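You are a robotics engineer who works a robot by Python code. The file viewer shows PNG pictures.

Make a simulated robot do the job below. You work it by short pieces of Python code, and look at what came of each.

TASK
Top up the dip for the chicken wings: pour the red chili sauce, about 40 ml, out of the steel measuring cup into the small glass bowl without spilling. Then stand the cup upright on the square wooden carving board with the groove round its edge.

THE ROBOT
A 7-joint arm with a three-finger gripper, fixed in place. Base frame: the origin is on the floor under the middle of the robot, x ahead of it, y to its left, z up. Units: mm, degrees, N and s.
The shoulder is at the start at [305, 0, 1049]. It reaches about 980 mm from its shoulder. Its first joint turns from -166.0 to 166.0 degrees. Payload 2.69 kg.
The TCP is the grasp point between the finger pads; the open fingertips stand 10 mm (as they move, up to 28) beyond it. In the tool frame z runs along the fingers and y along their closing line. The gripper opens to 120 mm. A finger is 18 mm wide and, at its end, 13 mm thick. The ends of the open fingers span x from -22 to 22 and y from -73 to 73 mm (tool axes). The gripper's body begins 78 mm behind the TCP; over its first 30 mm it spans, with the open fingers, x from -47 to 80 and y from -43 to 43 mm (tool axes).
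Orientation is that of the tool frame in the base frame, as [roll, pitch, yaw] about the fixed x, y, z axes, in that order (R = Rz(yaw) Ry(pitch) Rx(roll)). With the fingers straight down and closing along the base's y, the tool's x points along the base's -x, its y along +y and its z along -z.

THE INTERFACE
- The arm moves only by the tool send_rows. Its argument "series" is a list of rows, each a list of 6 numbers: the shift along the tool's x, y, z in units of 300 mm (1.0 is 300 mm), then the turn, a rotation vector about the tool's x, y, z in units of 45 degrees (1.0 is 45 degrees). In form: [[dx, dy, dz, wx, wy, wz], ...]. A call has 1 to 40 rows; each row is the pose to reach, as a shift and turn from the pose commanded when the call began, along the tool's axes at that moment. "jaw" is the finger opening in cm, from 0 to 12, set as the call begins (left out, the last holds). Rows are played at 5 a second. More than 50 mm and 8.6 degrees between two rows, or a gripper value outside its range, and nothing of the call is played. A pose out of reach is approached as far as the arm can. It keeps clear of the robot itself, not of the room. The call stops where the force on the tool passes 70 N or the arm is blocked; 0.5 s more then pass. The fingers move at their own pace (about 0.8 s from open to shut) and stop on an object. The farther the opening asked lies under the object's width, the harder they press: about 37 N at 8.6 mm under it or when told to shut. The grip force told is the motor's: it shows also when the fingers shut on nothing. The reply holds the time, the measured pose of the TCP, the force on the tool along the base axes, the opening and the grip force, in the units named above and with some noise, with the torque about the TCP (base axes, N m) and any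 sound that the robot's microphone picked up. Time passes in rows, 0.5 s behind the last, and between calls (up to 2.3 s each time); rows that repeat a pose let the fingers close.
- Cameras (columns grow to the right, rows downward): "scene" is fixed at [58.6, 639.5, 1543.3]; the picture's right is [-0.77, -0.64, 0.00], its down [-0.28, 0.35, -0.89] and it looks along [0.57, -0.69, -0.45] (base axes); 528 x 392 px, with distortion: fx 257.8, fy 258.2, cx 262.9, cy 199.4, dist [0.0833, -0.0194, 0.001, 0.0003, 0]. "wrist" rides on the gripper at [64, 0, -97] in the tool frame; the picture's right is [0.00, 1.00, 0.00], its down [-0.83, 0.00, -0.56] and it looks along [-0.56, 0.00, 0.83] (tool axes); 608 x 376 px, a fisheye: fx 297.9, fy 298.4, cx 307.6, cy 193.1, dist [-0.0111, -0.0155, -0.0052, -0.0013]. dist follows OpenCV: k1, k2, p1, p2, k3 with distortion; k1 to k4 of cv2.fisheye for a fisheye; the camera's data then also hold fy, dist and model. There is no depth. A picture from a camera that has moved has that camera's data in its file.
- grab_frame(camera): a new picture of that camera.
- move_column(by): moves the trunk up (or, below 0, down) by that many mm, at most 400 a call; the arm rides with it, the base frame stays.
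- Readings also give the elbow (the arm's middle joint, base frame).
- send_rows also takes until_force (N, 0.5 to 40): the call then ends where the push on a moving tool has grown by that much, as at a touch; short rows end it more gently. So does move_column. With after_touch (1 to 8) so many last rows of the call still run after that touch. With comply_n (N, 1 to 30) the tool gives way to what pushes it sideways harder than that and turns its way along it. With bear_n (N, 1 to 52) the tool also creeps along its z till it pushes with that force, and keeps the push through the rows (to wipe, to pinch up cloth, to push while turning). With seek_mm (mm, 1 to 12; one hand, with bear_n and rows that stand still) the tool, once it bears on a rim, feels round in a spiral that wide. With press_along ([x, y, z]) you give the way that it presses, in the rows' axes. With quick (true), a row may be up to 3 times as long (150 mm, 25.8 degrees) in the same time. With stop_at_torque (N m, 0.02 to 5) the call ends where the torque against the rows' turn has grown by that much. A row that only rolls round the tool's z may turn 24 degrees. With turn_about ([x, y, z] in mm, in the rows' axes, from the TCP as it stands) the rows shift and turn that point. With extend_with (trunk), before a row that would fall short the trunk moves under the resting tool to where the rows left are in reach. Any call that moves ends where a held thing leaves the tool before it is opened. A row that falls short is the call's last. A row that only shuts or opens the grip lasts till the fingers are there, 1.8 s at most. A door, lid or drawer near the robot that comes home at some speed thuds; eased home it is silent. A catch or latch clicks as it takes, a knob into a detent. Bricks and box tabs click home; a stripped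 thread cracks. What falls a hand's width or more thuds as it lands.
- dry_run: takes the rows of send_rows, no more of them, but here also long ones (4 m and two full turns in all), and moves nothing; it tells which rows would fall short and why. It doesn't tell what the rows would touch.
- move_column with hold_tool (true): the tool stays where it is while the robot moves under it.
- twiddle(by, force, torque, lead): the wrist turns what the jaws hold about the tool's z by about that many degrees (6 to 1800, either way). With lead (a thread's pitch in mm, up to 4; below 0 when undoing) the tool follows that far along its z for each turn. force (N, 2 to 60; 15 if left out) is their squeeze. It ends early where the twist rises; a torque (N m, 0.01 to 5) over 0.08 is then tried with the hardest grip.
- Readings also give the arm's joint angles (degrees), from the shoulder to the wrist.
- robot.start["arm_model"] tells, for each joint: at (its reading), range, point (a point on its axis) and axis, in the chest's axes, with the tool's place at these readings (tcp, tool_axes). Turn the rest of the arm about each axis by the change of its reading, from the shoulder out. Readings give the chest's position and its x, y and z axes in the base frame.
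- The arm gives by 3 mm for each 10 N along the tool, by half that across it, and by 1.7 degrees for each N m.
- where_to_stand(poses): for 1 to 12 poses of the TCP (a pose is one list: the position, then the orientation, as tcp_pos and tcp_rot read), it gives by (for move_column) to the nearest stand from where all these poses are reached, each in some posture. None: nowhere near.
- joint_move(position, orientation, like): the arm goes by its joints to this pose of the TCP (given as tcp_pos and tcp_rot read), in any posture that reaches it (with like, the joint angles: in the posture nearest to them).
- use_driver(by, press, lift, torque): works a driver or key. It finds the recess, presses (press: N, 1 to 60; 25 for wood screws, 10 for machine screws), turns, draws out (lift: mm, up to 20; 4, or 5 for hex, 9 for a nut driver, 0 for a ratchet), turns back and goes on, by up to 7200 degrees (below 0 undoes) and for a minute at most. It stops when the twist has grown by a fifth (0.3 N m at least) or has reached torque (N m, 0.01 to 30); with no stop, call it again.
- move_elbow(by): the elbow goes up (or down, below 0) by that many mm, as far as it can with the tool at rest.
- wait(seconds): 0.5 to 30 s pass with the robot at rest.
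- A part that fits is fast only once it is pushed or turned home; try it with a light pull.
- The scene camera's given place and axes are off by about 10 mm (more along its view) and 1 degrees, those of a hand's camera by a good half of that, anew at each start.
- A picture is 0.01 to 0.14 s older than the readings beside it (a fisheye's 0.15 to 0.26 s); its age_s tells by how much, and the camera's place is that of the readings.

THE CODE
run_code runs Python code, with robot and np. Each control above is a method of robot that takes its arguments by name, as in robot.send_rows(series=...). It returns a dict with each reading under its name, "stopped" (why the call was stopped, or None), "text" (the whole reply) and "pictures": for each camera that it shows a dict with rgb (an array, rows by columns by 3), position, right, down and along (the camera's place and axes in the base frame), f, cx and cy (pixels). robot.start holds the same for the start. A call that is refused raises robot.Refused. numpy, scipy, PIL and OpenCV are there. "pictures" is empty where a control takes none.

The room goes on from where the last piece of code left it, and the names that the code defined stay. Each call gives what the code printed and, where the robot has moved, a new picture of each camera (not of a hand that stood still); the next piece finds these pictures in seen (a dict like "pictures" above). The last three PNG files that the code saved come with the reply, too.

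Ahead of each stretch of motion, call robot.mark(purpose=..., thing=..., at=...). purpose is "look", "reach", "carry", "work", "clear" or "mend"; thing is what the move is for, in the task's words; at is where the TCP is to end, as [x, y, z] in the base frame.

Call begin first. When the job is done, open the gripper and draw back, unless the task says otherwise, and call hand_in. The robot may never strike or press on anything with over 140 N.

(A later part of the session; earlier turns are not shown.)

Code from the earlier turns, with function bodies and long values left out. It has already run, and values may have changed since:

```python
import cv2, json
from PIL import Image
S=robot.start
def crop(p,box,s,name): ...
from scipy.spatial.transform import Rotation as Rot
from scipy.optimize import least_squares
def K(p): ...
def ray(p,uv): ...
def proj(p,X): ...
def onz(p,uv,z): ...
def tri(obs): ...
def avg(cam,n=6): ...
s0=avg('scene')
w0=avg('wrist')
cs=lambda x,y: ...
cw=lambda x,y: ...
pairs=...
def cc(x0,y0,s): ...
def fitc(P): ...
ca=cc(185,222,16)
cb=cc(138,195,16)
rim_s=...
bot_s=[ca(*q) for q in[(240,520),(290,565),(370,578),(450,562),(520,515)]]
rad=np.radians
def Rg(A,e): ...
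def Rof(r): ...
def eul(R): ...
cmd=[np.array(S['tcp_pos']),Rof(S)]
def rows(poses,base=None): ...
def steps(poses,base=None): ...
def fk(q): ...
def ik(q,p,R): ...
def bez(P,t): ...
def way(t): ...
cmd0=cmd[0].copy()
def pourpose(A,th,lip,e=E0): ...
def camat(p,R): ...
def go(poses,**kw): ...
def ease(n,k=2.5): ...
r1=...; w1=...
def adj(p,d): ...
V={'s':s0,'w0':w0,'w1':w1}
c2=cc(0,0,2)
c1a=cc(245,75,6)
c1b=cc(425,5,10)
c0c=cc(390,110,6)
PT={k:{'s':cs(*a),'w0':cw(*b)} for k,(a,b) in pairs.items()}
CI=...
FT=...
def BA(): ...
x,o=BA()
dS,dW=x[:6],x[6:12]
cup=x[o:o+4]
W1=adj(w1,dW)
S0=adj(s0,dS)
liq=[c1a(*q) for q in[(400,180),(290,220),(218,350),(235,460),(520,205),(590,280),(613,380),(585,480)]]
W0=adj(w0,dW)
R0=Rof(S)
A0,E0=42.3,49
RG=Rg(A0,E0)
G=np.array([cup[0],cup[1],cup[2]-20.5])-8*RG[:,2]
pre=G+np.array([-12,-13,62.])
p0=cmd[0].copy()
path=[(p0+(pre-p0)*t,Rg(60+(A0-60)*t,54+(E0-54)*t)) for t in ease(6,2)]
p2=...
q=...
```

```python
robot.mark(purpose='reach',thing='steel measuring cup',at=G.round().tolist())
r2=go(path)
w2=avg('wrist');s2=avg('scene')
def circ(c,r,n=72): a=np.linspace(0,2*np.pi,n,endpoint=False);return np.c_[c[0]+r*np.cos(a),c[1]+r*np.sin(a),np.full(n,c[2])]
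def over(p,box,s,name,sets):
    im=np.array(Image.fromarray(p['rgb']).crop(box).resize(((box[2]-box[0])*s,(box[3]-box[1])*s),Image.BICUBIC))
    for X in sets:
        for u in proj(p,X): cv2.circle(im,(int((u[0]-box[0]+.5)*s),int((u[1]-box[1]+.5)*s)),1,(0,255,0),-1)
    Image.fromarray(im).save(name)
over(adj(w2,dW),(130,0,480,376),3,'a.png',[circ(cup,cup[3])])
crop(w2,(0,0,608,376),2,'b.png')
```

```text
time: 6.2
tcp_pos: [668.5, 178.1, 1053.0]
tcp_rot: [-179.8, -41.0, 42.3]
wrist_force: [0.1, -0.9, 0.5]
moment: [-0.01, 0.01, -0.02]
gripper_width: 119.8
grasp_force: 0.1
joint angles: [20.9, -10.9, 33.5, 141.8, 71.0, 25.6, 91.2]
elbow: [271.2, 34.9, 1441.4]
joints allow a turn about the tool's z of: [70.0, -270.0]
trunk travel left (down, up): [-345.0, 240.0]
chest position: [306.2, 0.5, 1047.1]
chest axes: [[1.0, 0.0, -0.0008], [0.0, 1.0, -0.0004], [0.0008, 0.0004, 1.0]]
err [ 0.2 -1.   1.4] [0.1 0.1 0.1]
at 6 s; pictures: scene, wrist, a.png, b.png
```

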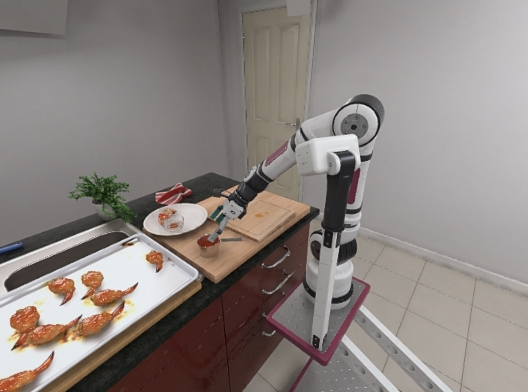

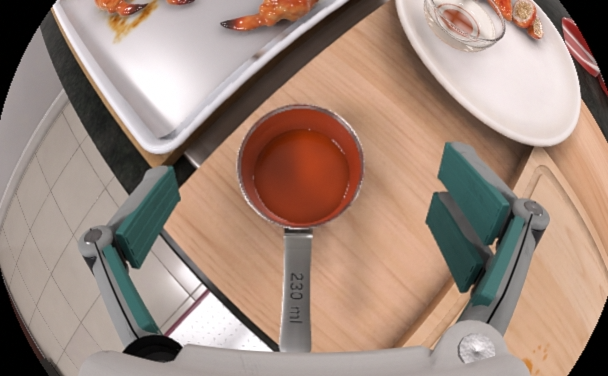

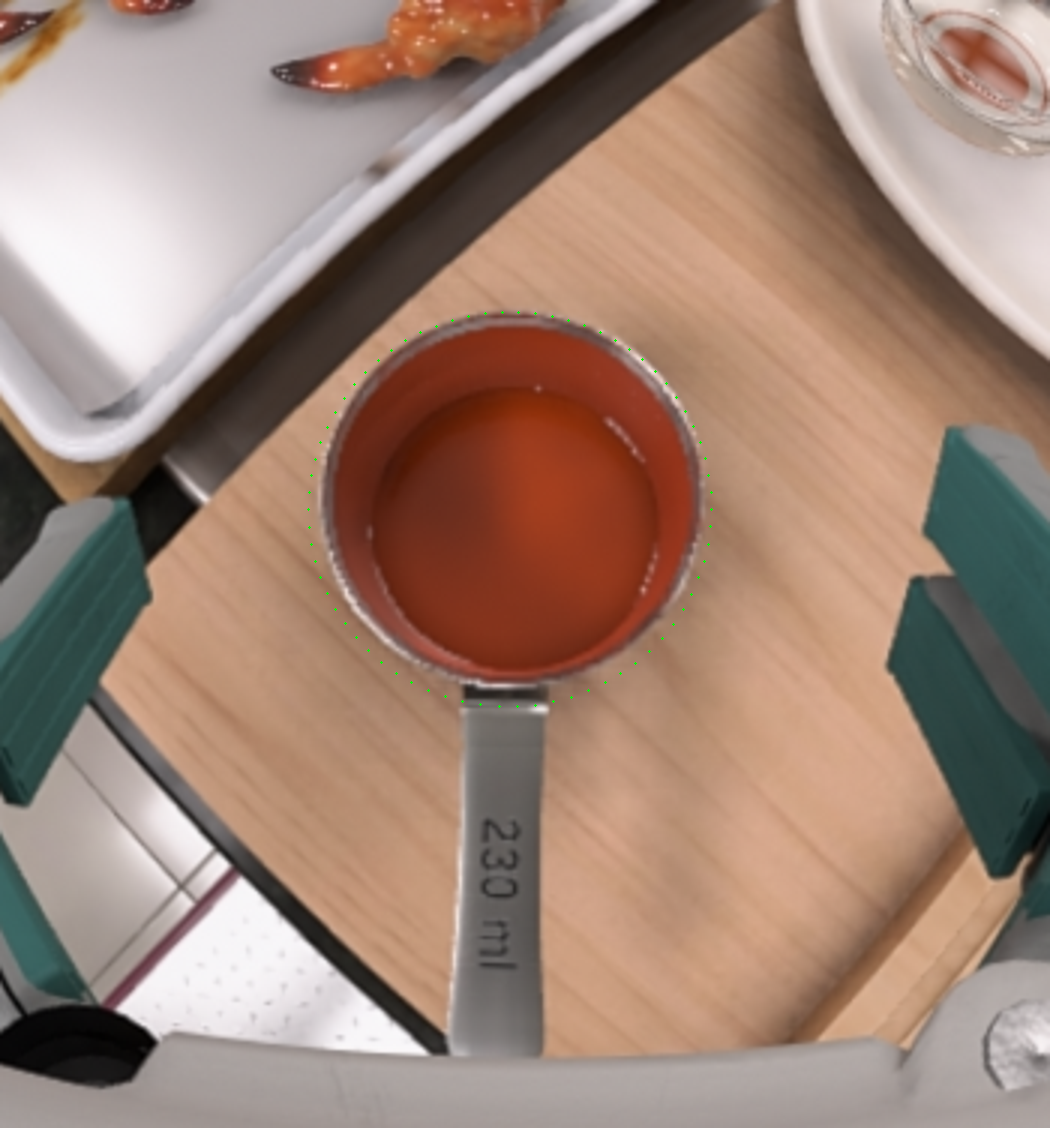

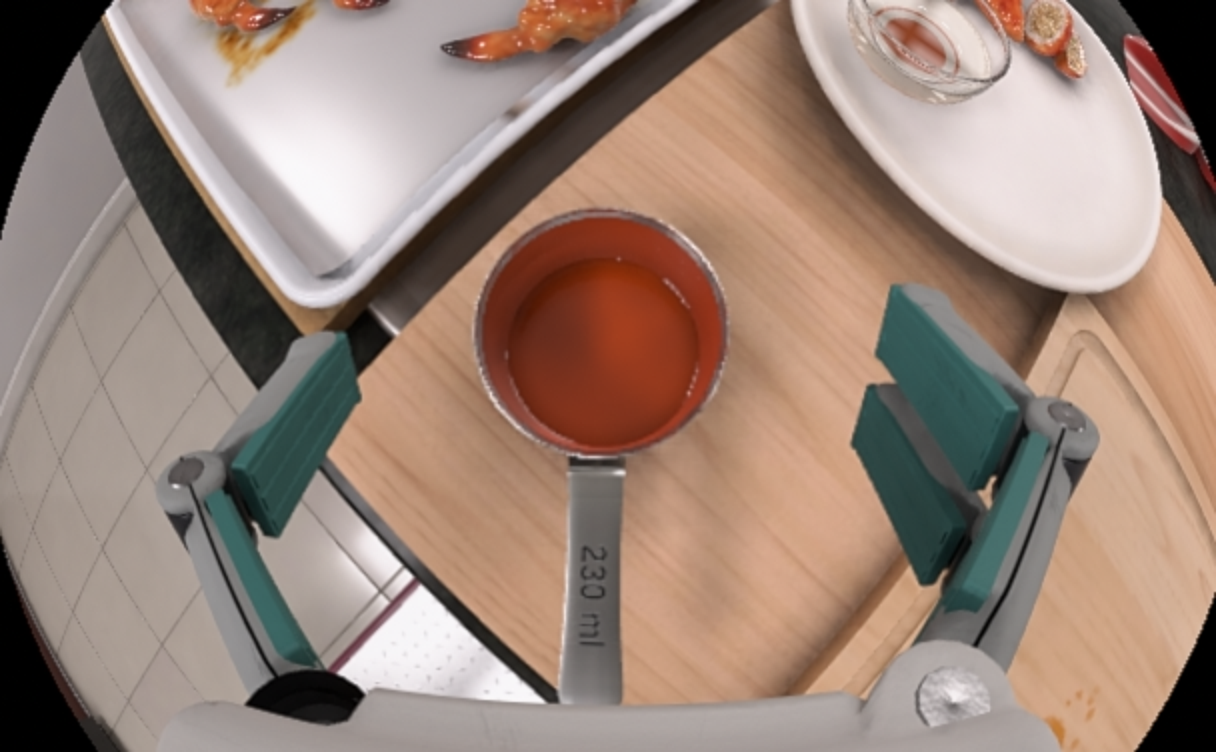

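```python
V['w2']=w2;c2a=cc(130,0,3)
CI['cup']['w2']=[c2a(*q) for q in[(515,311),(610,337),(675,400),(706,495),(688,580),(630,652),(570,681),(440,672),(370,620),(332,560),(320,495),(345,410),(410,342)]]
PT['carv nl']['w2']=c2(1066,288)
del PT['carv nl']['w2']
PT['big nl']['w2']=c2(355,380);del PT['big nl']['w2']
PT['wingtip']={'w1':c2(574,24),'w2':c2a(272,72),'s':cs(160,646)}
x,o=BA();dS,dW=x[:6],x[6:12];cup=x[o:o+4];bowl=x[o+4:o+8]
crop(w2,(225,90,380,245),7,'a.png')
crop(w2,(410,0,520,65),10,'b.png')
crop(s2,(190,175,270,265),12,'c.png')
for w,r in((w0,S),(w1,r1),(w2,r2)):
    R=Rof(r);print((R.T@(w['position']-r['tcp_pos'])).round(1),(R.T@w['along']).round(4),(R.T@w['right']).round(4))
```

```text
cams [ -3.32   1.72 -21.56  -0.58  -0.07   0.41   0.94  -1.22  -6.2    0.31
   0.12   0.14] rms 0.81
big nl [576.1 266.3 949.4] [1.2 1.8 2.9]
big nr [ 576.2 -339.8  949.4] [2.4 2.6 3.1]
big fr [1029.2 -343.2  949.4] [5.4 2.8 3.1]
carv nl [578.9  44.1 966.9] [0.9 1.1 2.7]
carv nr [ 592.9 -229.5  966.7] [2.  1.8 2.9]
carv fr [ 881.9 -219.7  966.9] [3.4 2.  2.9]
stain [694.4 -94.3 966.8] [2.  1.4 2.9]
handle tip [ 591.8  113.  1001.7] [0.8 1.  2.7]
bowl sauce [905.7 193.2 972.3] [3.7 1.7 4.1]
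counter nr [ 556.5 -403.3  910.8] [2.8 4.4 6.6]
counter fr [1387.7 -410.1  910.8] [11.9  5.4  6.6]
wingtip [749.1 369.3 942.1] [2.  2.8 3.2]
cup [686.5 197.1 999.7  39.6] [0.7 0.8 2.5 0.5]
bowl [907.2 193.9 999.6  41.6] [3.3 1.5 3.4 0.6]
fingers [ 0.3 -0.7 -0.1  0.2  0.3 -0.5  0.  -0.3  0.7 -1.   0.9  0.6]
[ 63.2  -0.9 -95.6] [-0.5557  0.0027  0.8313] [0.0077 1.     0.0018]
[ 63.6  -0.2 -96.3] [-0.5582  0.0043  0.8296] [ 0.0037  0.9999 -0.0028]
[ 64.2   0.9 -97.4] [-0.5558  0.0023  0.8314] [ 0.0038  1.0001 -0.0002]
at 6 s; pictures: a.png, b.png, c.png
```

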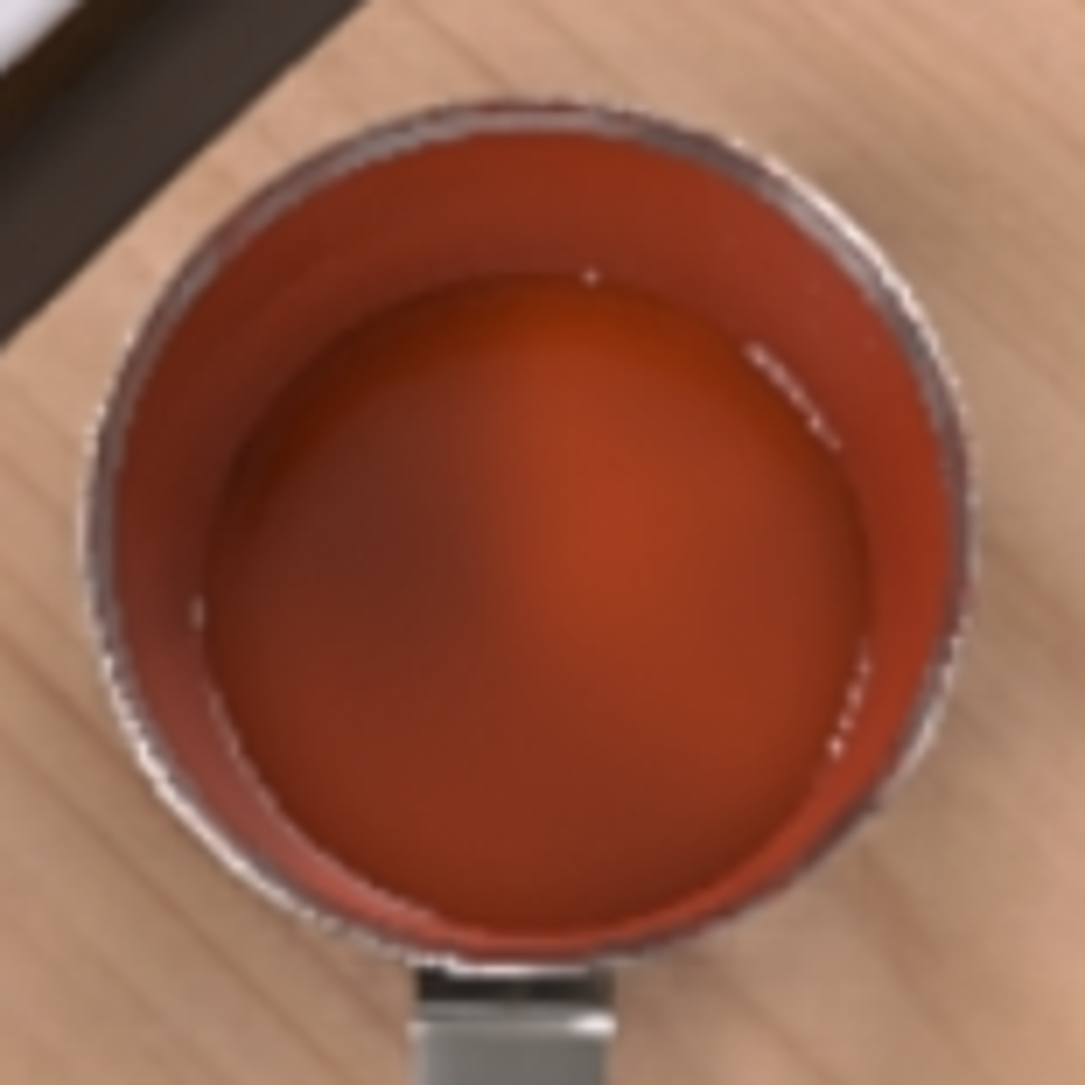

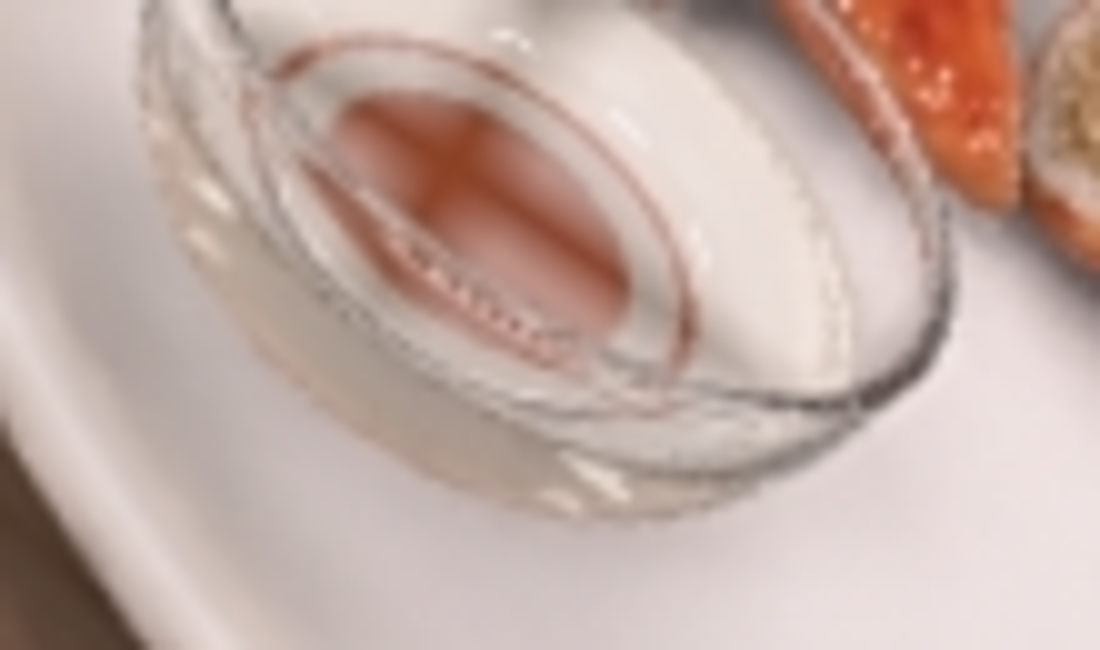

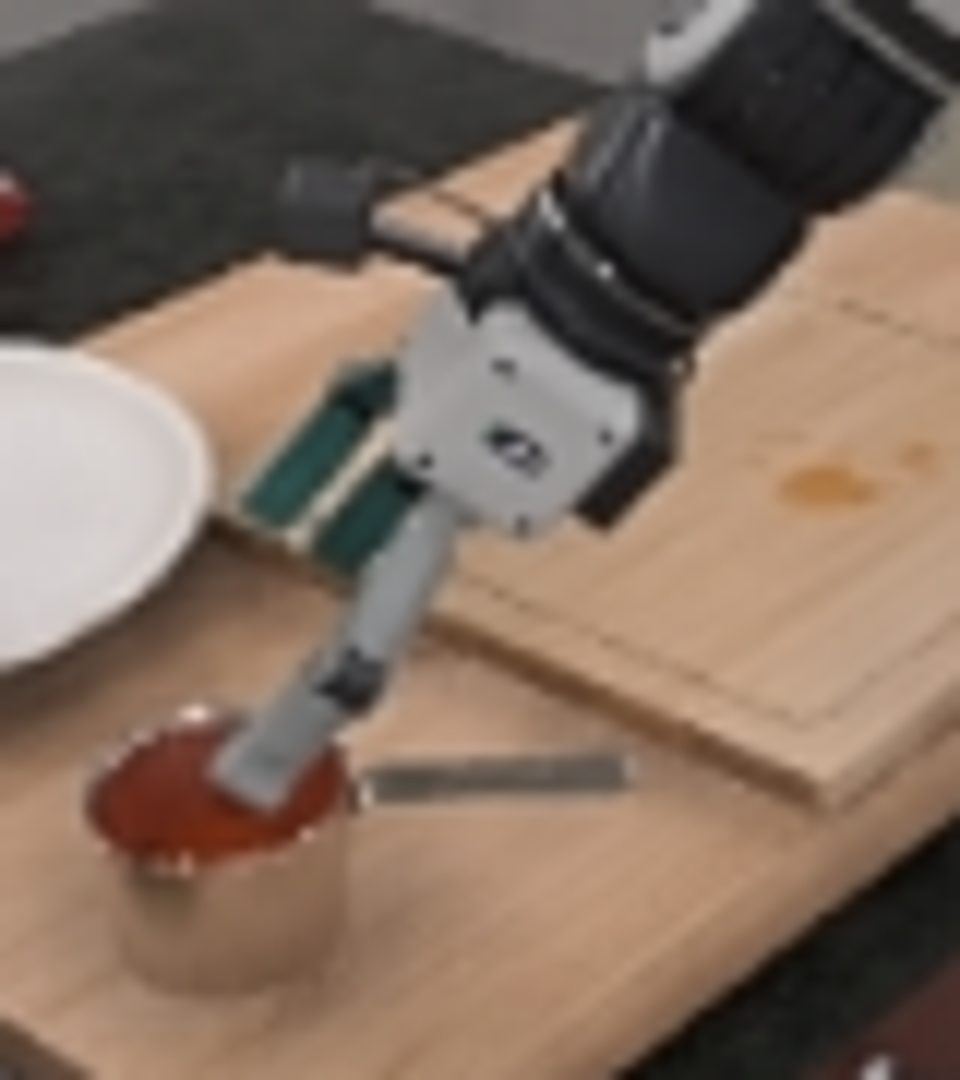

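```python
c2z=cc(225,90,7);c2c=cc(190,175,12)
print(w1['position'],w2['position'])
for d in(np.zeros(6),dW):
  for z in(970,980,990,1000,1010):
    print(z,[fitc([onz(adj(V[v],d),q,z) for q in CI['cup'][v]])[0] for v in('w1','w2')],fitc([onz(s0,q,z) for q in rim_s])[0])
def topv(p,z,x0=560,x1=1000,y0=-120,y1=420,s=1.):
    X,Y=np.meshgrid(np.arange(x0,x1,1/s),np.arange(y1,y0,-1/s))
    u=proj(p,np.c_[X.ravel(),Y.ravel(),np.full(X.size,z)]).astype(np.float32)
    return cv2.remap(p['rgb'],u[:,0].reshape(X.shape),u[:,1].reshape(X.shape),cv2.INTER_CUBIC)
Image.fromarray(np.hstack([topv(adj(w,dW),950) for w in(w0,w1,w2)])).save('a.png')
R2=Rof(r2);p2_=np.array(r2['tcp_pos'])
SF=[((22,60,10),c2c(238,503)),((4,60,10),c2c(283,532)),((-4,60,10),c2c(308,550)),((-22,60,10),c2c(352,578)),((9,-70,10),c2c(213,778)),((-9,-70,10),c2c(265,810))]
for t,u in SF:print(t,(proj(s0,p2_+R2@t)[0]-u).round(1),(proj(adj(s0,dS),p2_+R2@t)[0]-u).round(1))
```

```text
[ 640.4  136.2 1267.6] [ 657.9  166.8 1168.6]
970 [array([685.9, 200.9,  44.3]), array([688.4, 201.2,  44.5])] [731.4 149.5  41.8]
980 [array([684.4, 198.7,  42.8]), array([686.9, 199.5,  42.2])] [719.7 158.   41.1]
990 [array([682.9, 196.5,  41.3]), array([685.3, 197.7,  40. ])] [707.9 166.6  40.3]
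1000 [array([681.3, 194.4,  39.8]), array([683.8, 196. ,  37.8])] [696.2 175.1  39.6]
1010 [array([679.8, 192.2,  38.3]), array([682.3, 194.3,  35.5])] [684.5 183.7  38.9]
970 [array([689.8, 203.8,  45.3]), array([691.6, 202.4,  46. ])] [731.4 149.5  41.8]
980 [array([688.2, 201.5,  43.8]), array([690. , 200.6,  43.7])] [719.7 158.   41.1]
990 [array([686.6, 199.3,  42.3]), array([688.4, 198.8,  41.5])] [707.9 166.6  40.3]
1000 [array([685.1, 197.1,  40.8]), array([686.8, 197.1,  39.2])] [696.2 175.1  39.6]
1010 [array([683.5, 194.9,  39.3]), array([685.2, 195.3,  37. ])] [684.5 183.7  38.9]
(22, 60, 10) [-3.   3.4] [-0.3  0.3]
(4, 60, 10) [-2.6  3.7] [-0.   0.5]
(-4, 60, 10) [-2.9  3.4] [-0.3  0.1]
(-22, 60, 10) [-2.6  3.7] [-0.1  0.3]
(9, -70, 10) [-3.6  4. ] [-0.3 -0. ]
(-9, -70, 10) [-3.2  4.2] [-0.   0.1]
at 6 s; pictures: a.png
```

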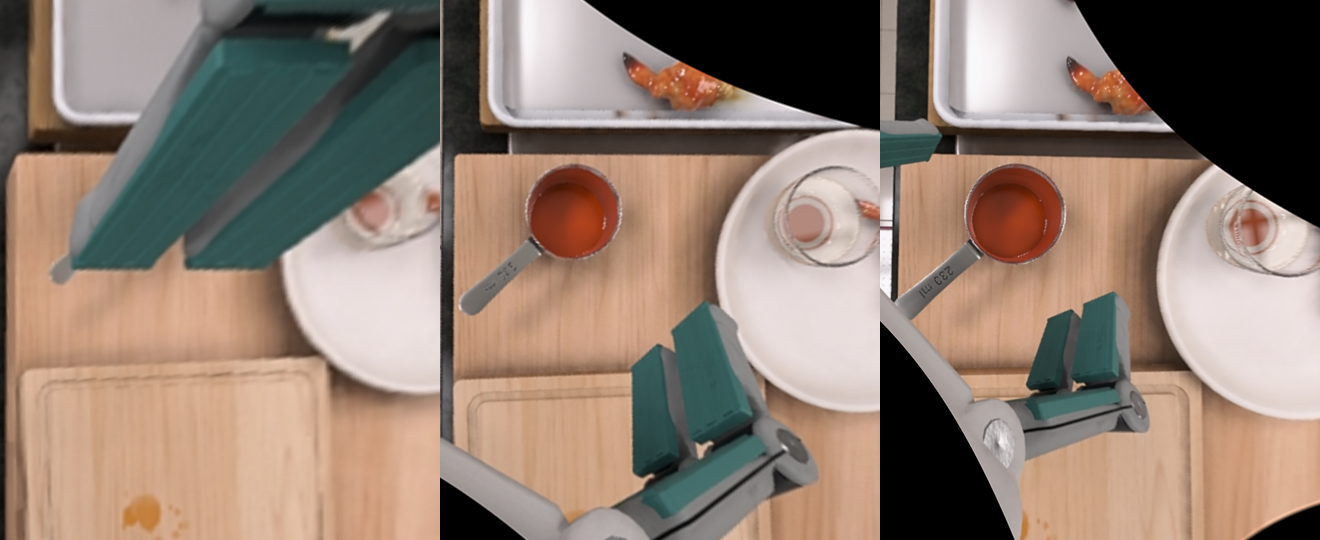

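```python
G=np.array([686.8,197.3,999-20.5])-8*RG[:,2]
p0=cmd[0].copy();Gc=G+np.array([0,.5,-1.])
path=[(p0+(Gc-p0)*t,RG) for t in ease(7,2.5)]
d=robot.dry_run(series=rows(path))['text'];print(d)
if 'every row' in d:
    robot.mark(purpose='reach',thing='steel measuring cup',at=G.round().tolist())
    r3=go(path,jaw=10.4)
    w3=avg('wrist');s3=avg('scene')
    over(adj(w3,dW),(130,0,480,376),3,'a.png',[circ(cup,cup[3])])
    crop(s3,(180,190,260,275),12,'c.png')
```

```text
every row is in reach
time: 8.1
tcp_pos: [682.0, 194.3, 983.7]
tcp_rot: [-179.9, -40.9, 42.2]
wrist_force: [0.7, 1.3, -0.8]
moment: [-0.02, -0.04, 0.03]
gripper_width: 103.9
grasp_force: 0.1
joint angles: [15.2, 3.8, 35.0, 144.9, 115.8, 14.5, 44.6]
elbow: [366.6, 7.3, 1438.0]
joints allow a turn about the tool's z of: [170.0, -220.0]
trunk travel left (down, up): [-345.0, 240.0]
chest position: [306.3, 0.5, 1047.1]
chest axes: [[1.0, 0.0, -0.0009], [0.0, 1.0, -0.0003], [0.0009, 0.0003, 1.0]]
err [-0.9  0.   0.2] [-0.   0.1 -0. ]
at 8 s; pictures: scene, wrist, a.png, c.png
```

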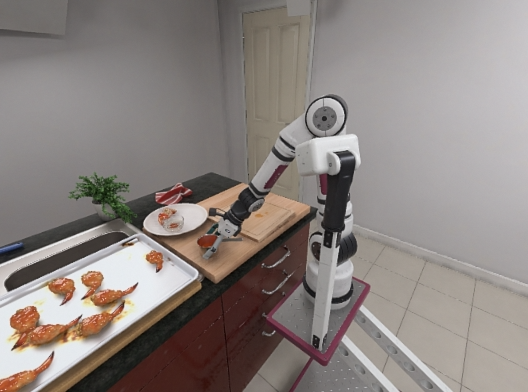

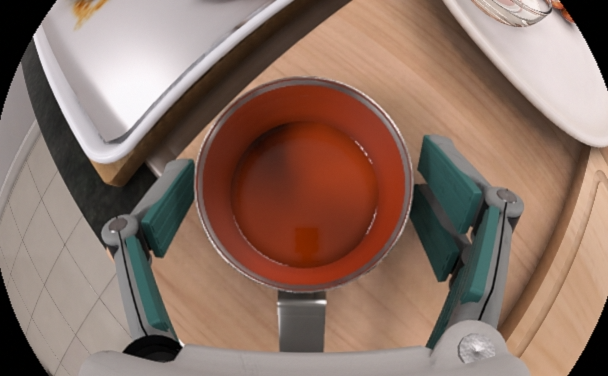

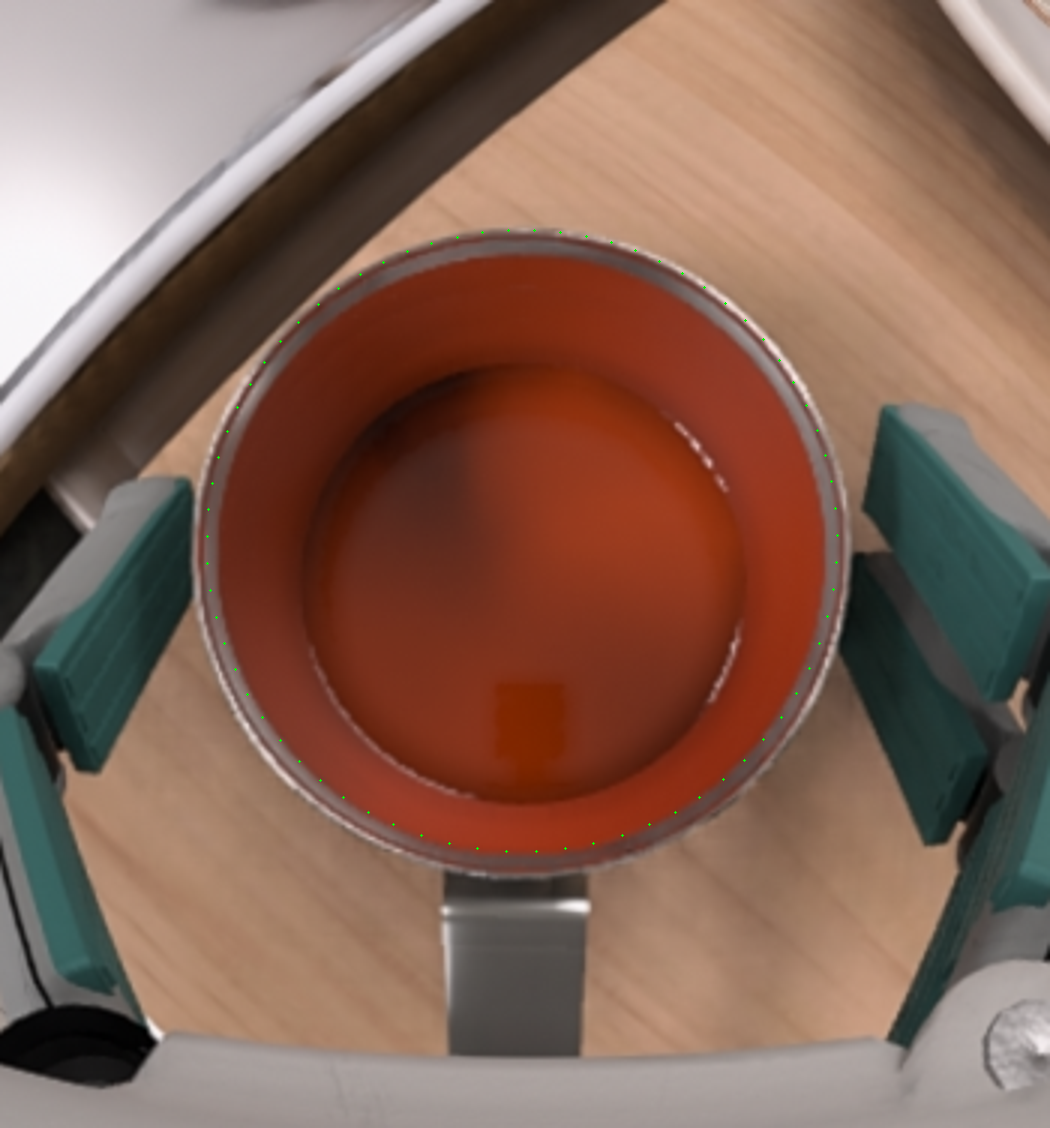

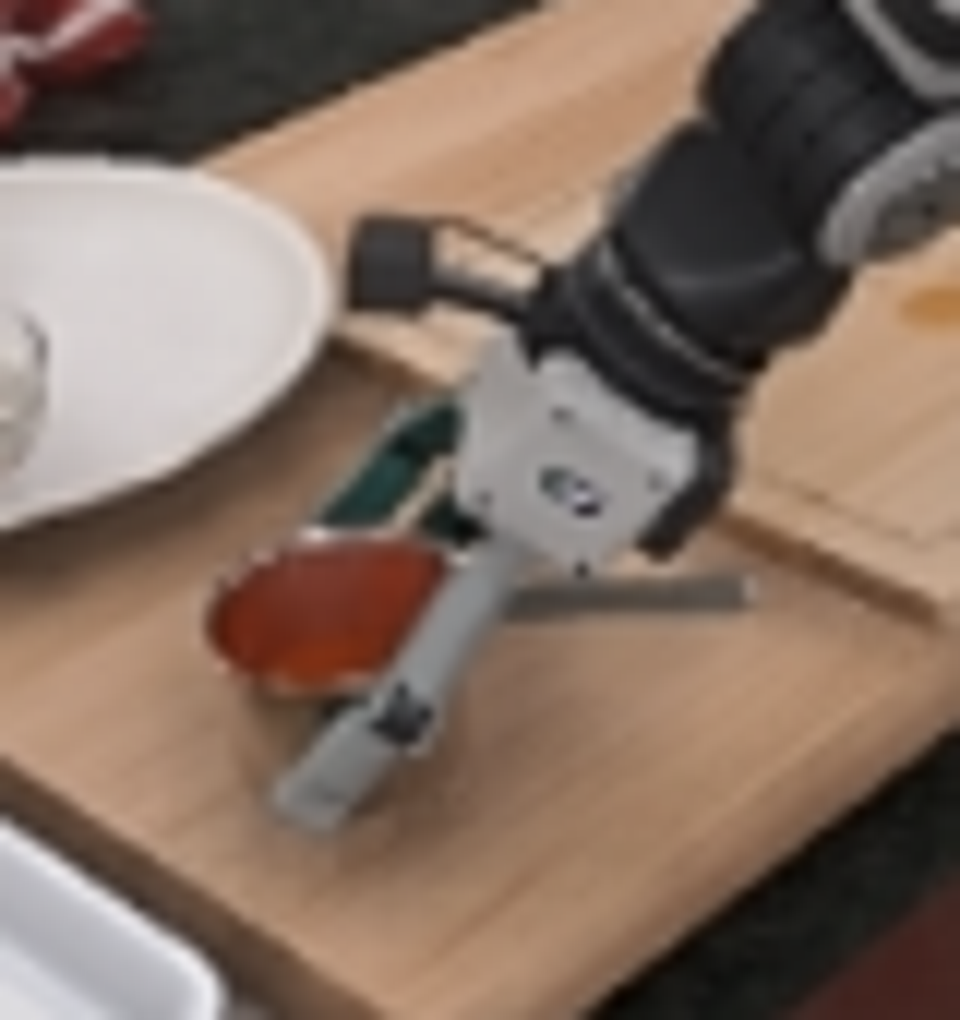

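```python
g=robot.grab_frame(camera='wrist');print(g['text'],g['pictures']['wrist']['age_s'])
w3b=avg('wrist');print(np.abs(w3b['rgb'].astype(float)-w3['rgb']).mean(),w3['position'],w3b['position'])
rim3=[c2a(*q) for q in[(525,227),(640,248),(750,318),(825,428),(852,545),(835,660),(770,773),(690,835),(600,868),(430,865),(330,820),(250,740),(205,640),(193,540),(220,415),(295,315),(385,257)]]
for z in(995,1000,1005):print(z,fitc([onz(adj(w3,dW),q,z) for q in rim3]))
R3=Rof(r3);W3=adj(w3,dW)
for u,y in[(c2a(882,407),52),(c2a(863,510),52),(c2a(190,480),-52)]:
    d=R3.T@ray(W3,u);p=R3.T@(W3['position']-r3['tcp_pos']);print('tip',(p+d*(y-p[1])/d[1]).round(1))
over(adj(w3b,dW),(130,0,480,376),3,'a.png',[circ(cup,cup[3])])
```

```text
taken 0.237
1.9310741531354982 [ 670.7  182.2 1099. ] [ 670.7  182.2 1099. ]
995 (array([686. , 196.7,  43.5]), np.float64(0.4))
1000 (array([685.3, 196.1,  41.5]), np.float64(0.4))
1005 (array([684.7, 195.4,  39.5]), np.float64(0.4))
tip [23.  52.   9.9]
tip [ 6.3 52.   9.7]
tip [  6.8 -52.   18.3]
at 8 s; pictures: a.png
```

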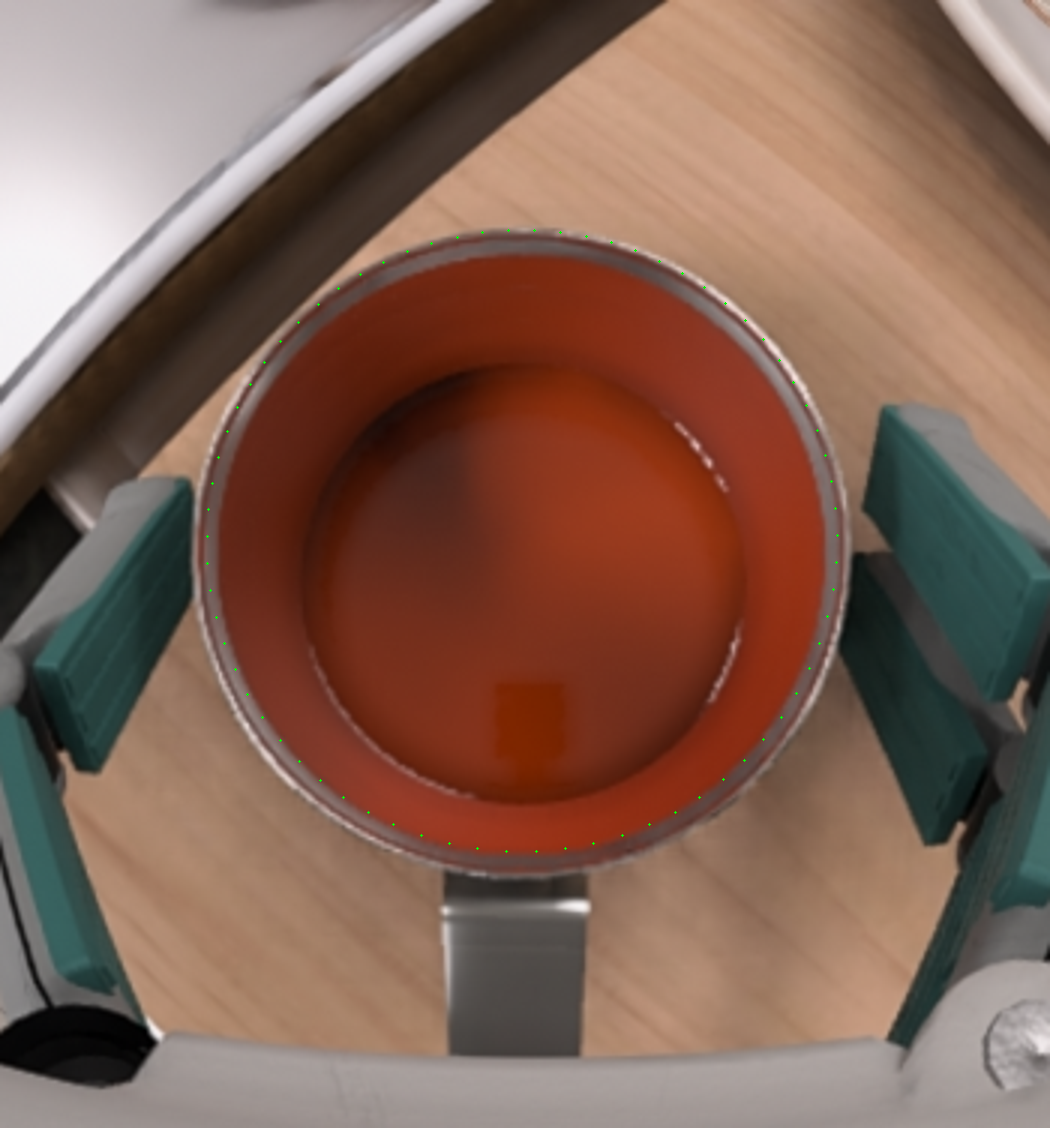

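```python
r4=go([tuple(cmd)]*3,jaw=6.9)
w4=avg('wrist');s4=avg('scene')
crop(w4,(130,0,480,376),3,'a.png')
crop(s4,(180,190,260,275),12,'c.png')
```

```text
time: 9.2
tcp_pos: [681.9, 193.1, 984.4]
tcp_rot: [179.7, -40.7, 42.4]
wrist_force: [0.7, -0.4, 1.5]
mean force: [-0.47, -0.79, 1.77]
moment: [-0.08, -0.09, -0.05]
gripper_width: 76.2
grasp_force: 29.0
joint angles: [15.0, 3.6, 35.0, 144.9, 116.2, 14.0, 44.4]
elbow: [368.1, 6.3, 1436.1]
joints allow a turn about the tool's z of: [170.0, -220.0]
trunk travel left (down, up): [-345.0, 240.0]
chest position: [306.2, 0.4, 1047.1]
chest axes: [[1.0, 0.0, -0.0008], [0.0, 1.0, -0.0003], [0.0008, 0.0003, 1.0]]
err [-1.  -1.2  0.9] [-0.4  0.1 -0.1]
at 9 s; pictures: scene, wrist, a.png, c.png
```

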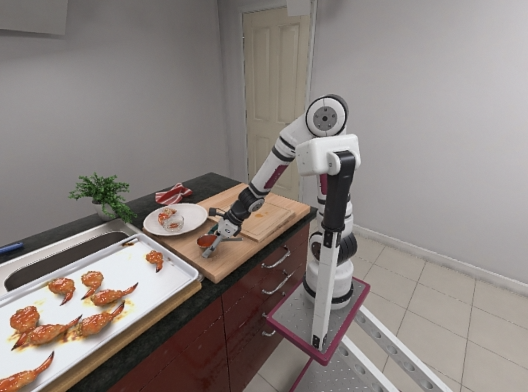

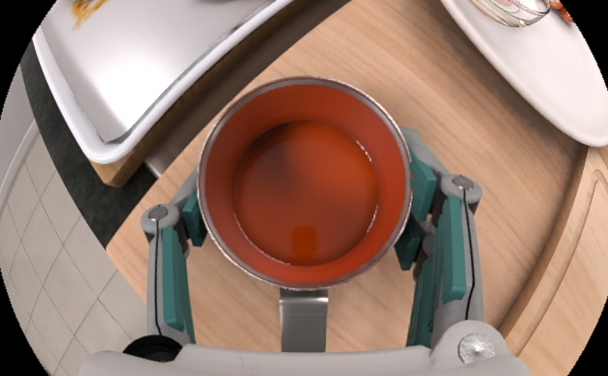

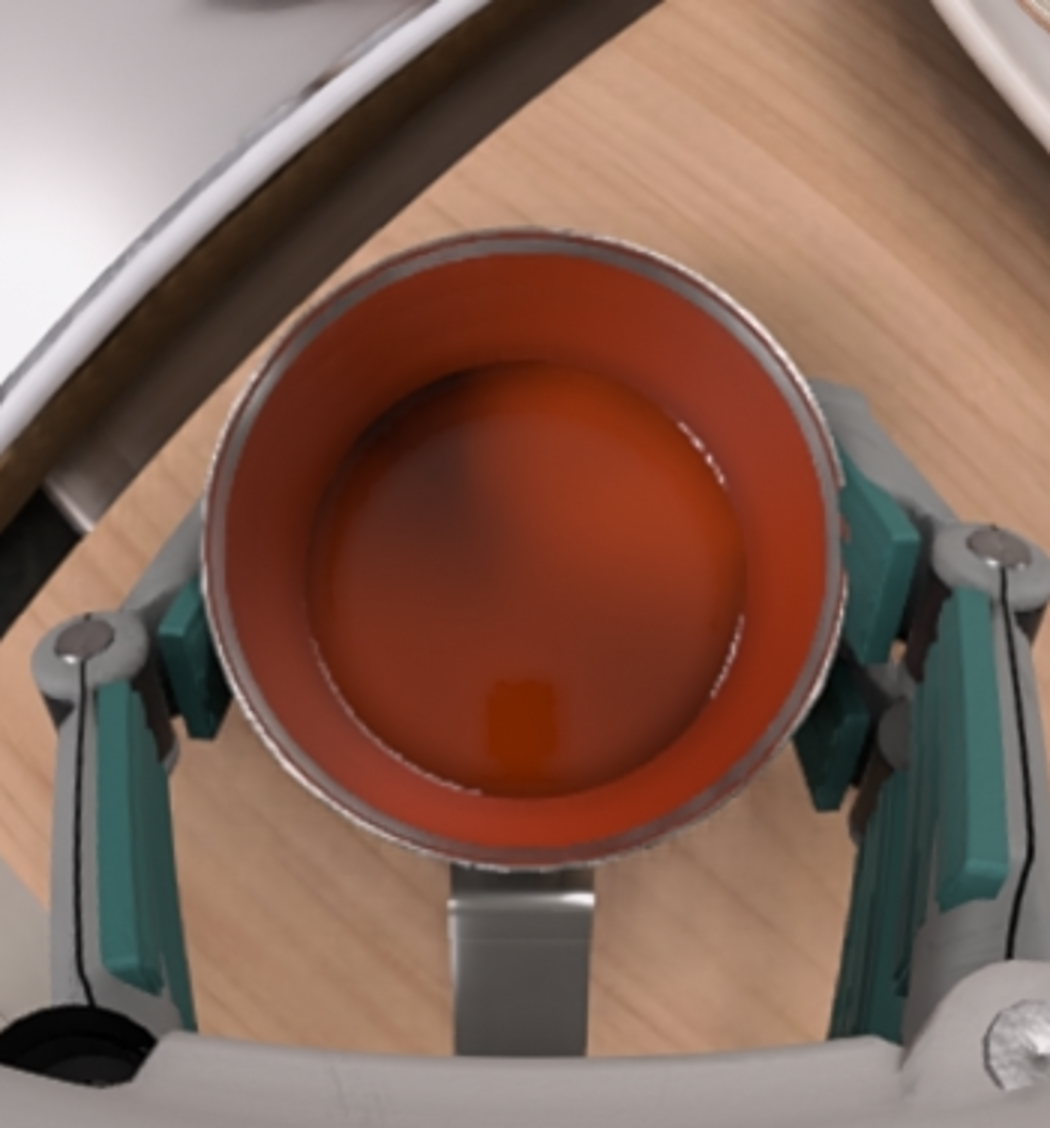

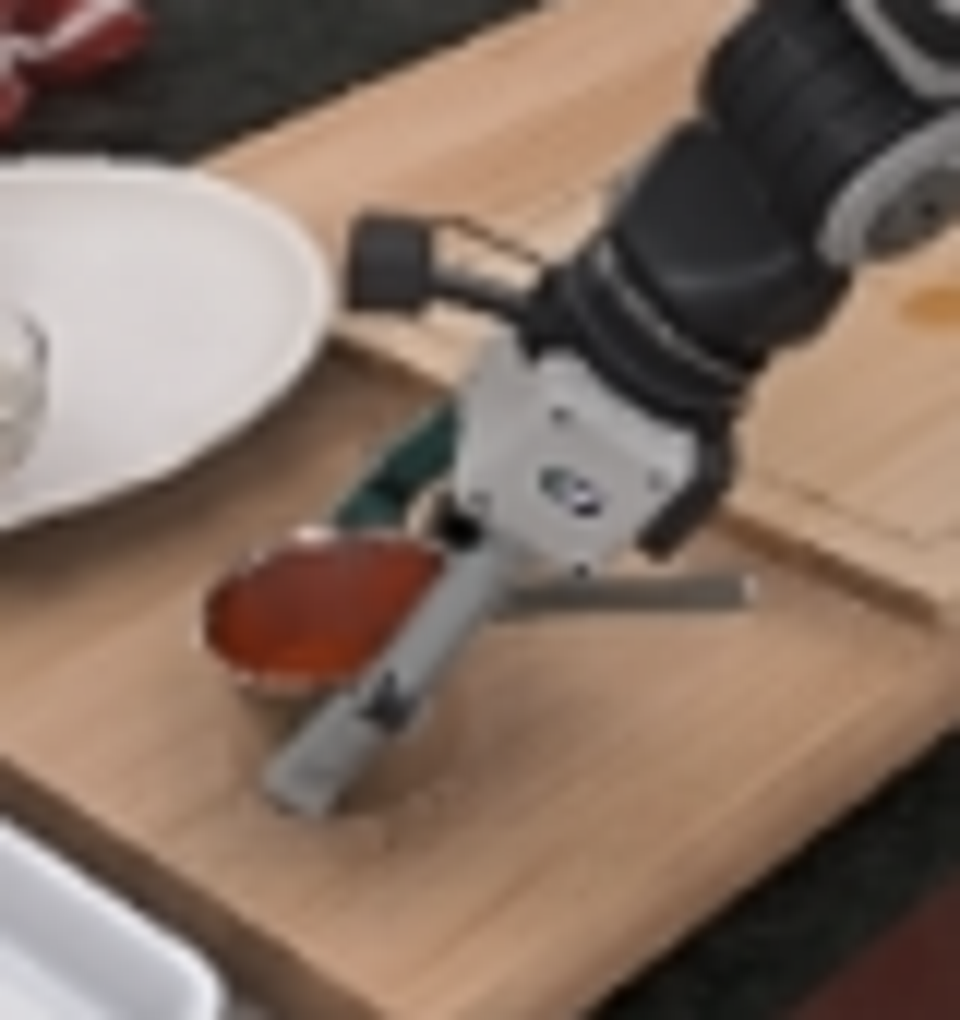

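```python
def sm(n):
    t=np.arange(1,n+1)/n;return t*t*(3-2*t)
p0=cmd[0].copy();P5=np.array([835,128,1055.])
path=[(bez([p0,p0+[0,0,75],(740,150,1058),P5],t),Rg(A0+(88-A0)*t**1.8,E0)) for t in sm(16)]
print(steps(path),proj(camat(*path[-1]),circ(bowl,42,8)).round().tolist())
d=robot.dry_run(series=rows(path))['text'];print(d)
if 'every row' in d:
    robot.mark(purpose='carry',thing='steel measuring cup',at=P5.tolist())
    r5=go(path)
```

```text
(np.float64(19.9), np.float64(5.4)) [[469.0, 104.0], [447.0, 66.0], [406.0, 47.0], [368.0, 59.0], [354.0, 97.0], [377.0, 142.0], [424.0, 162.0], [462.0, 144.0]]
every row is in reach
time: 13.1
tcp_pos: [832.9, 126.3, 1055.6]
tcp_rot: [-179.8, -40.9, 88.1]
wrist_force: [-0.1, 0.5, -1.2]
moment: [-0.01, -0.01, 0.01]
gripper_width: 76.2
grasp_force: 28.3
joint angles: [23.4, 28.4, 28.0, 95.4, 32.5, 60.9, 76.6]
elbow: [509.2, -71.0, 1378.2]
joints allow a turn about the tool's z of: [100.0, -320.0]
trunk travel left (down, up): [-345.0, 240.0]
chest position: [306.8, 0.3, 1046.7]
chest axes: [[1.0, 0.0, -0.0012], [0.0, 1.0, -0.0001], [0.0012, 0.0001, 1.0]]
err [-2.1 -1.7  0.6] [-0.1  0.2  0.2]
at 13 s; pictures: scene, wrist
```

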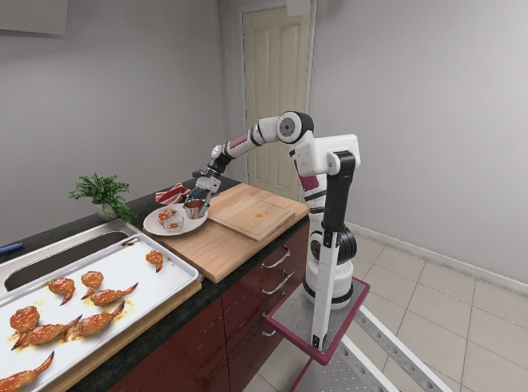

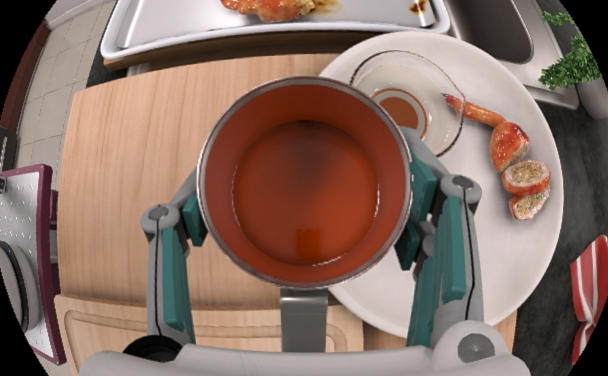

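```python
w5=avg('wrist');s5=avg('scene')
crop(w5,(150,0,520,376),3,'a.png')
crop(s5,(135,165,235,255),10,'c.png')
```

```text
at 13 s; pictures: a.png, c.png
```

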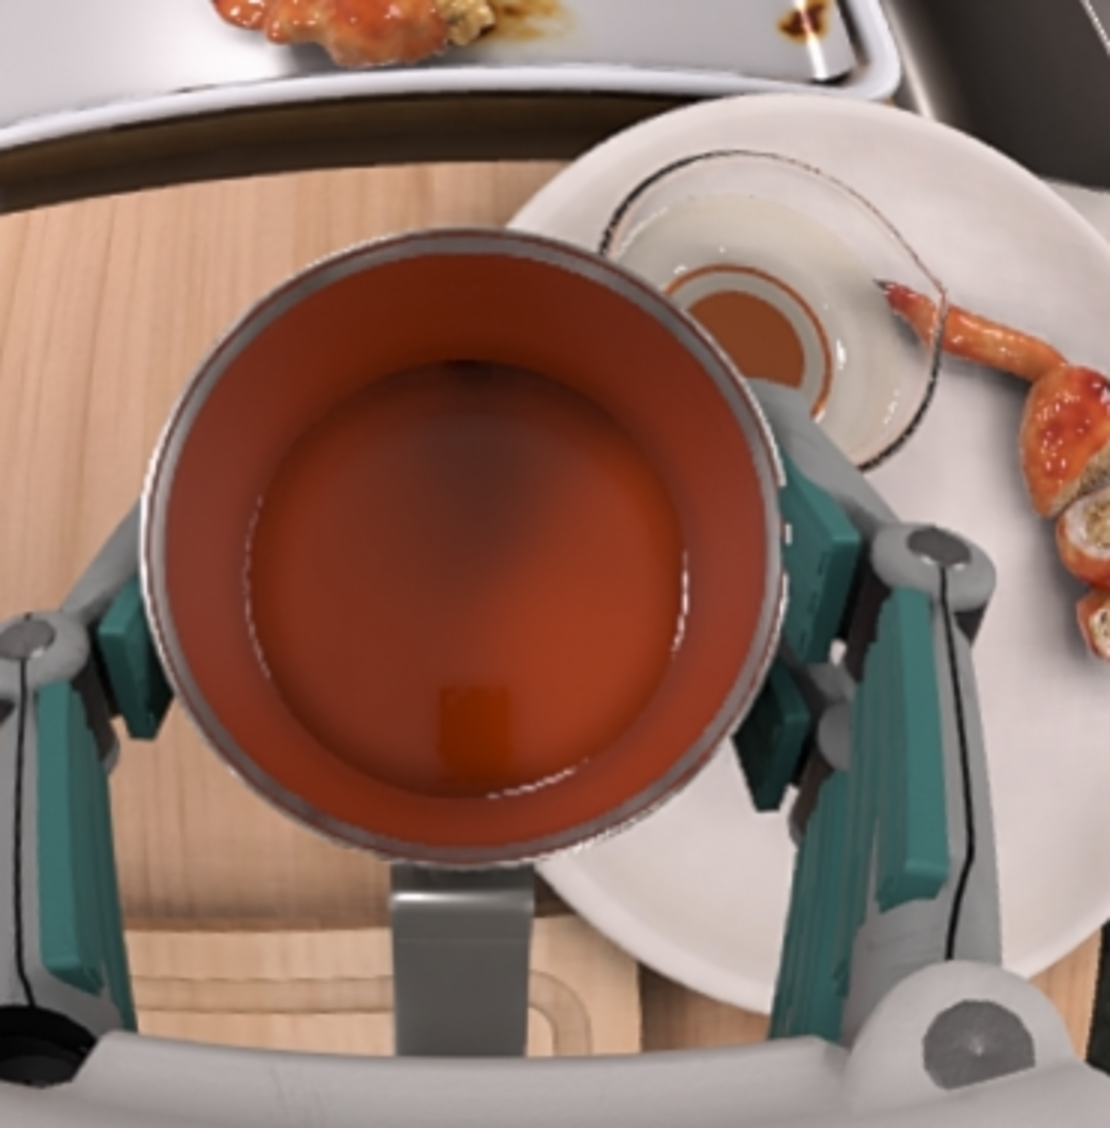

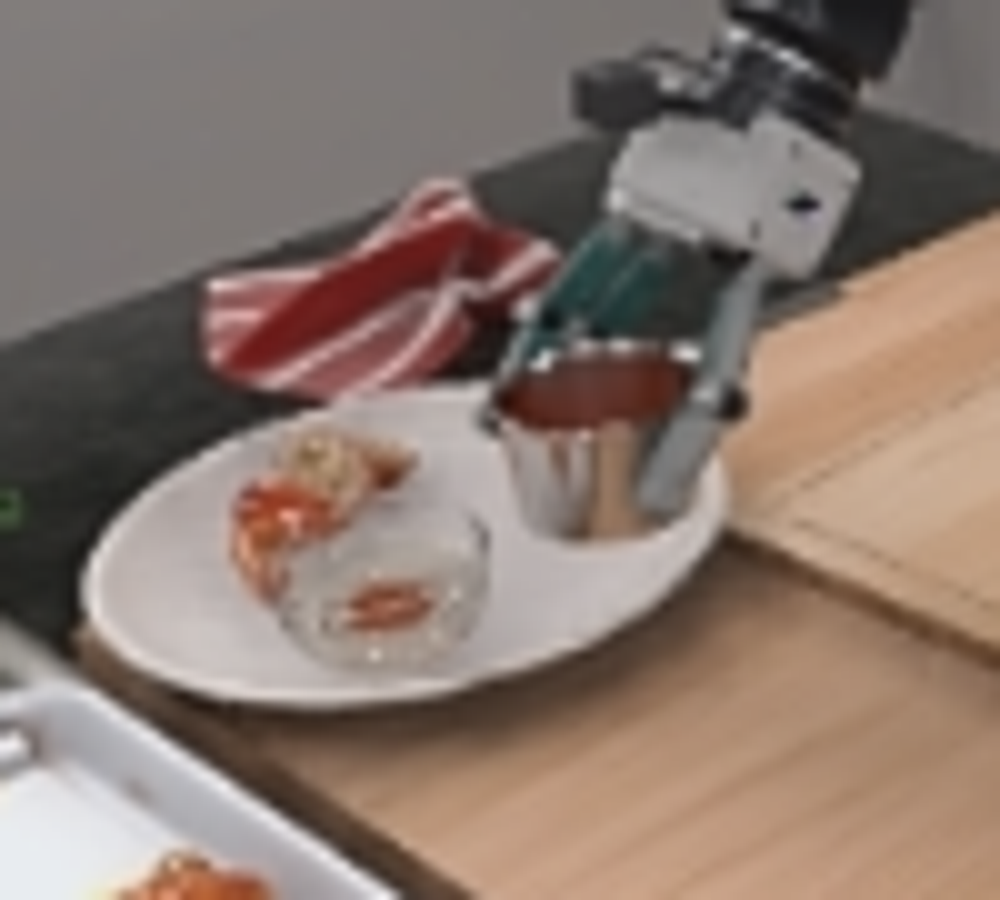

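```python
c5=cc(150,0,3)
V['w3']=w3;V['w5']=w5;del V['w2'];del CI['cup']['w2'];del PT['wingtip']['w2']
CI['cup']['w3']=rim3
CI['bowl']['w5']=[c5(*q) for q in[(604,248),(630,198),(690,160),(745,152),(820,173),(890,228),(940,295),(938,360),(910,430),(868,466)]]
x,o=BA();dS,dW=x[:6],x[6:12];cup=x[o:o+4];bowl=x[o+4:o+8]
W5=adj(w5,dW);R5=Rof(r5)
rim5=[c5(*q) for q in[(470,226),(580,245),(690,315),(762,420),(790,570),(770,670),(710,765),(630,825),(545,857),(370,855),(270,805),(190,720),(150,630),(140,535),(165,415),(235,320),(330,255)]]
for z in(1068,1072,1076):
    f=fitc([onz(W5,q,z) for q in rim5]);print(z,f,(R5.T@(np.r_[f[0][:2],z]-r5['tcp_pos'])).round(1))
print(R5.T@(w5['position']-r5['tcp_pos']))
print('plant',tri([(adj(s0,dS),(105,212)),(adj(w0,dW),(432,345))]),tri([(adj(s0,dS),(133,215)),(W5,(541,80))]))
print('carv far left',onz(W5,c5(640,930),968))
over(W5,(330,30,490,180),6,'a.png',[circ(bowl,bowl[3])])
```

```text
cams [ -0.5    1.35 -16.26  -0.51  -0.23   0.3   -0.02  -1.22  -6.1    0.2
   0.27  -0.06] rms 0.59
big nl [575.6 264.6 951.5] [1.  1.4 2.3]
big nr [ 577.6 -339.1  951.5] [2.1 2.1 2.7]
big fr [1029.7 -341.   951.5] [4.6 2.6 2.7]
carv nl [579.1  43.8 968.5] [0.9 0.9 2.2]
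carv nr [ 593.8 -229.3  968.5] [1.8 1.6 2.5]
carv fr [ 882.3 -218.4  968.7] [3.1 1.9 2.5]
stain [694.6 -94.1 968.6] [1.9 1.3 2.5]
handle tip [ 591.7  112.6 1003. ] [0.8 0.9 2.4]
bowl sauce [902.8 193.1 975.1] [3.1 1.4 3.6]
counter nr [ 557.9 -401.5  914.6] [2.5 3.9 5.9]
counter fr [1385.5 -405.6  914.6] [11.   5.1  5.9]
wingtip [742.7 367.8 946.2] [1.5 1.9 2.9]
cup [ 684.3  196.  1003.1   40.2] [0.6 0.6 1.7 0.4]
bowl [ 904.4  194.3 1002.2   41.4] [0.8 0.8 1.7 0.3]
fingers [ 1.7 -0.6  1.1  0.1  1.4 -0.6  0.9 -0.5  1.8 -2.1  1.8 -0.4]
1068 (array([833.1, 132.2,  42.5]), np.float64(0.4)) [12.6 -0.  -5.5]
1072 (array([833.1, 131.4,  40.9]), np.float64(0.4)) [14.6 -0.  -9.1]
1076 (array([833.1, 130.7,  39.4]), np.float64(0.4)) [ 16.7   0.  -12.5]
[ 63.77476451   0.27706208 -97.43322148]
plant (array([1280.1,  305.7,  992. ]), [36.0, 36.0]) (array([1094.9,  256.8,  975.7]), [8.1, 8.1])
carv far left [872.54526236  52.93753661 968.        ]
at 13 s; pictures: a.png
```

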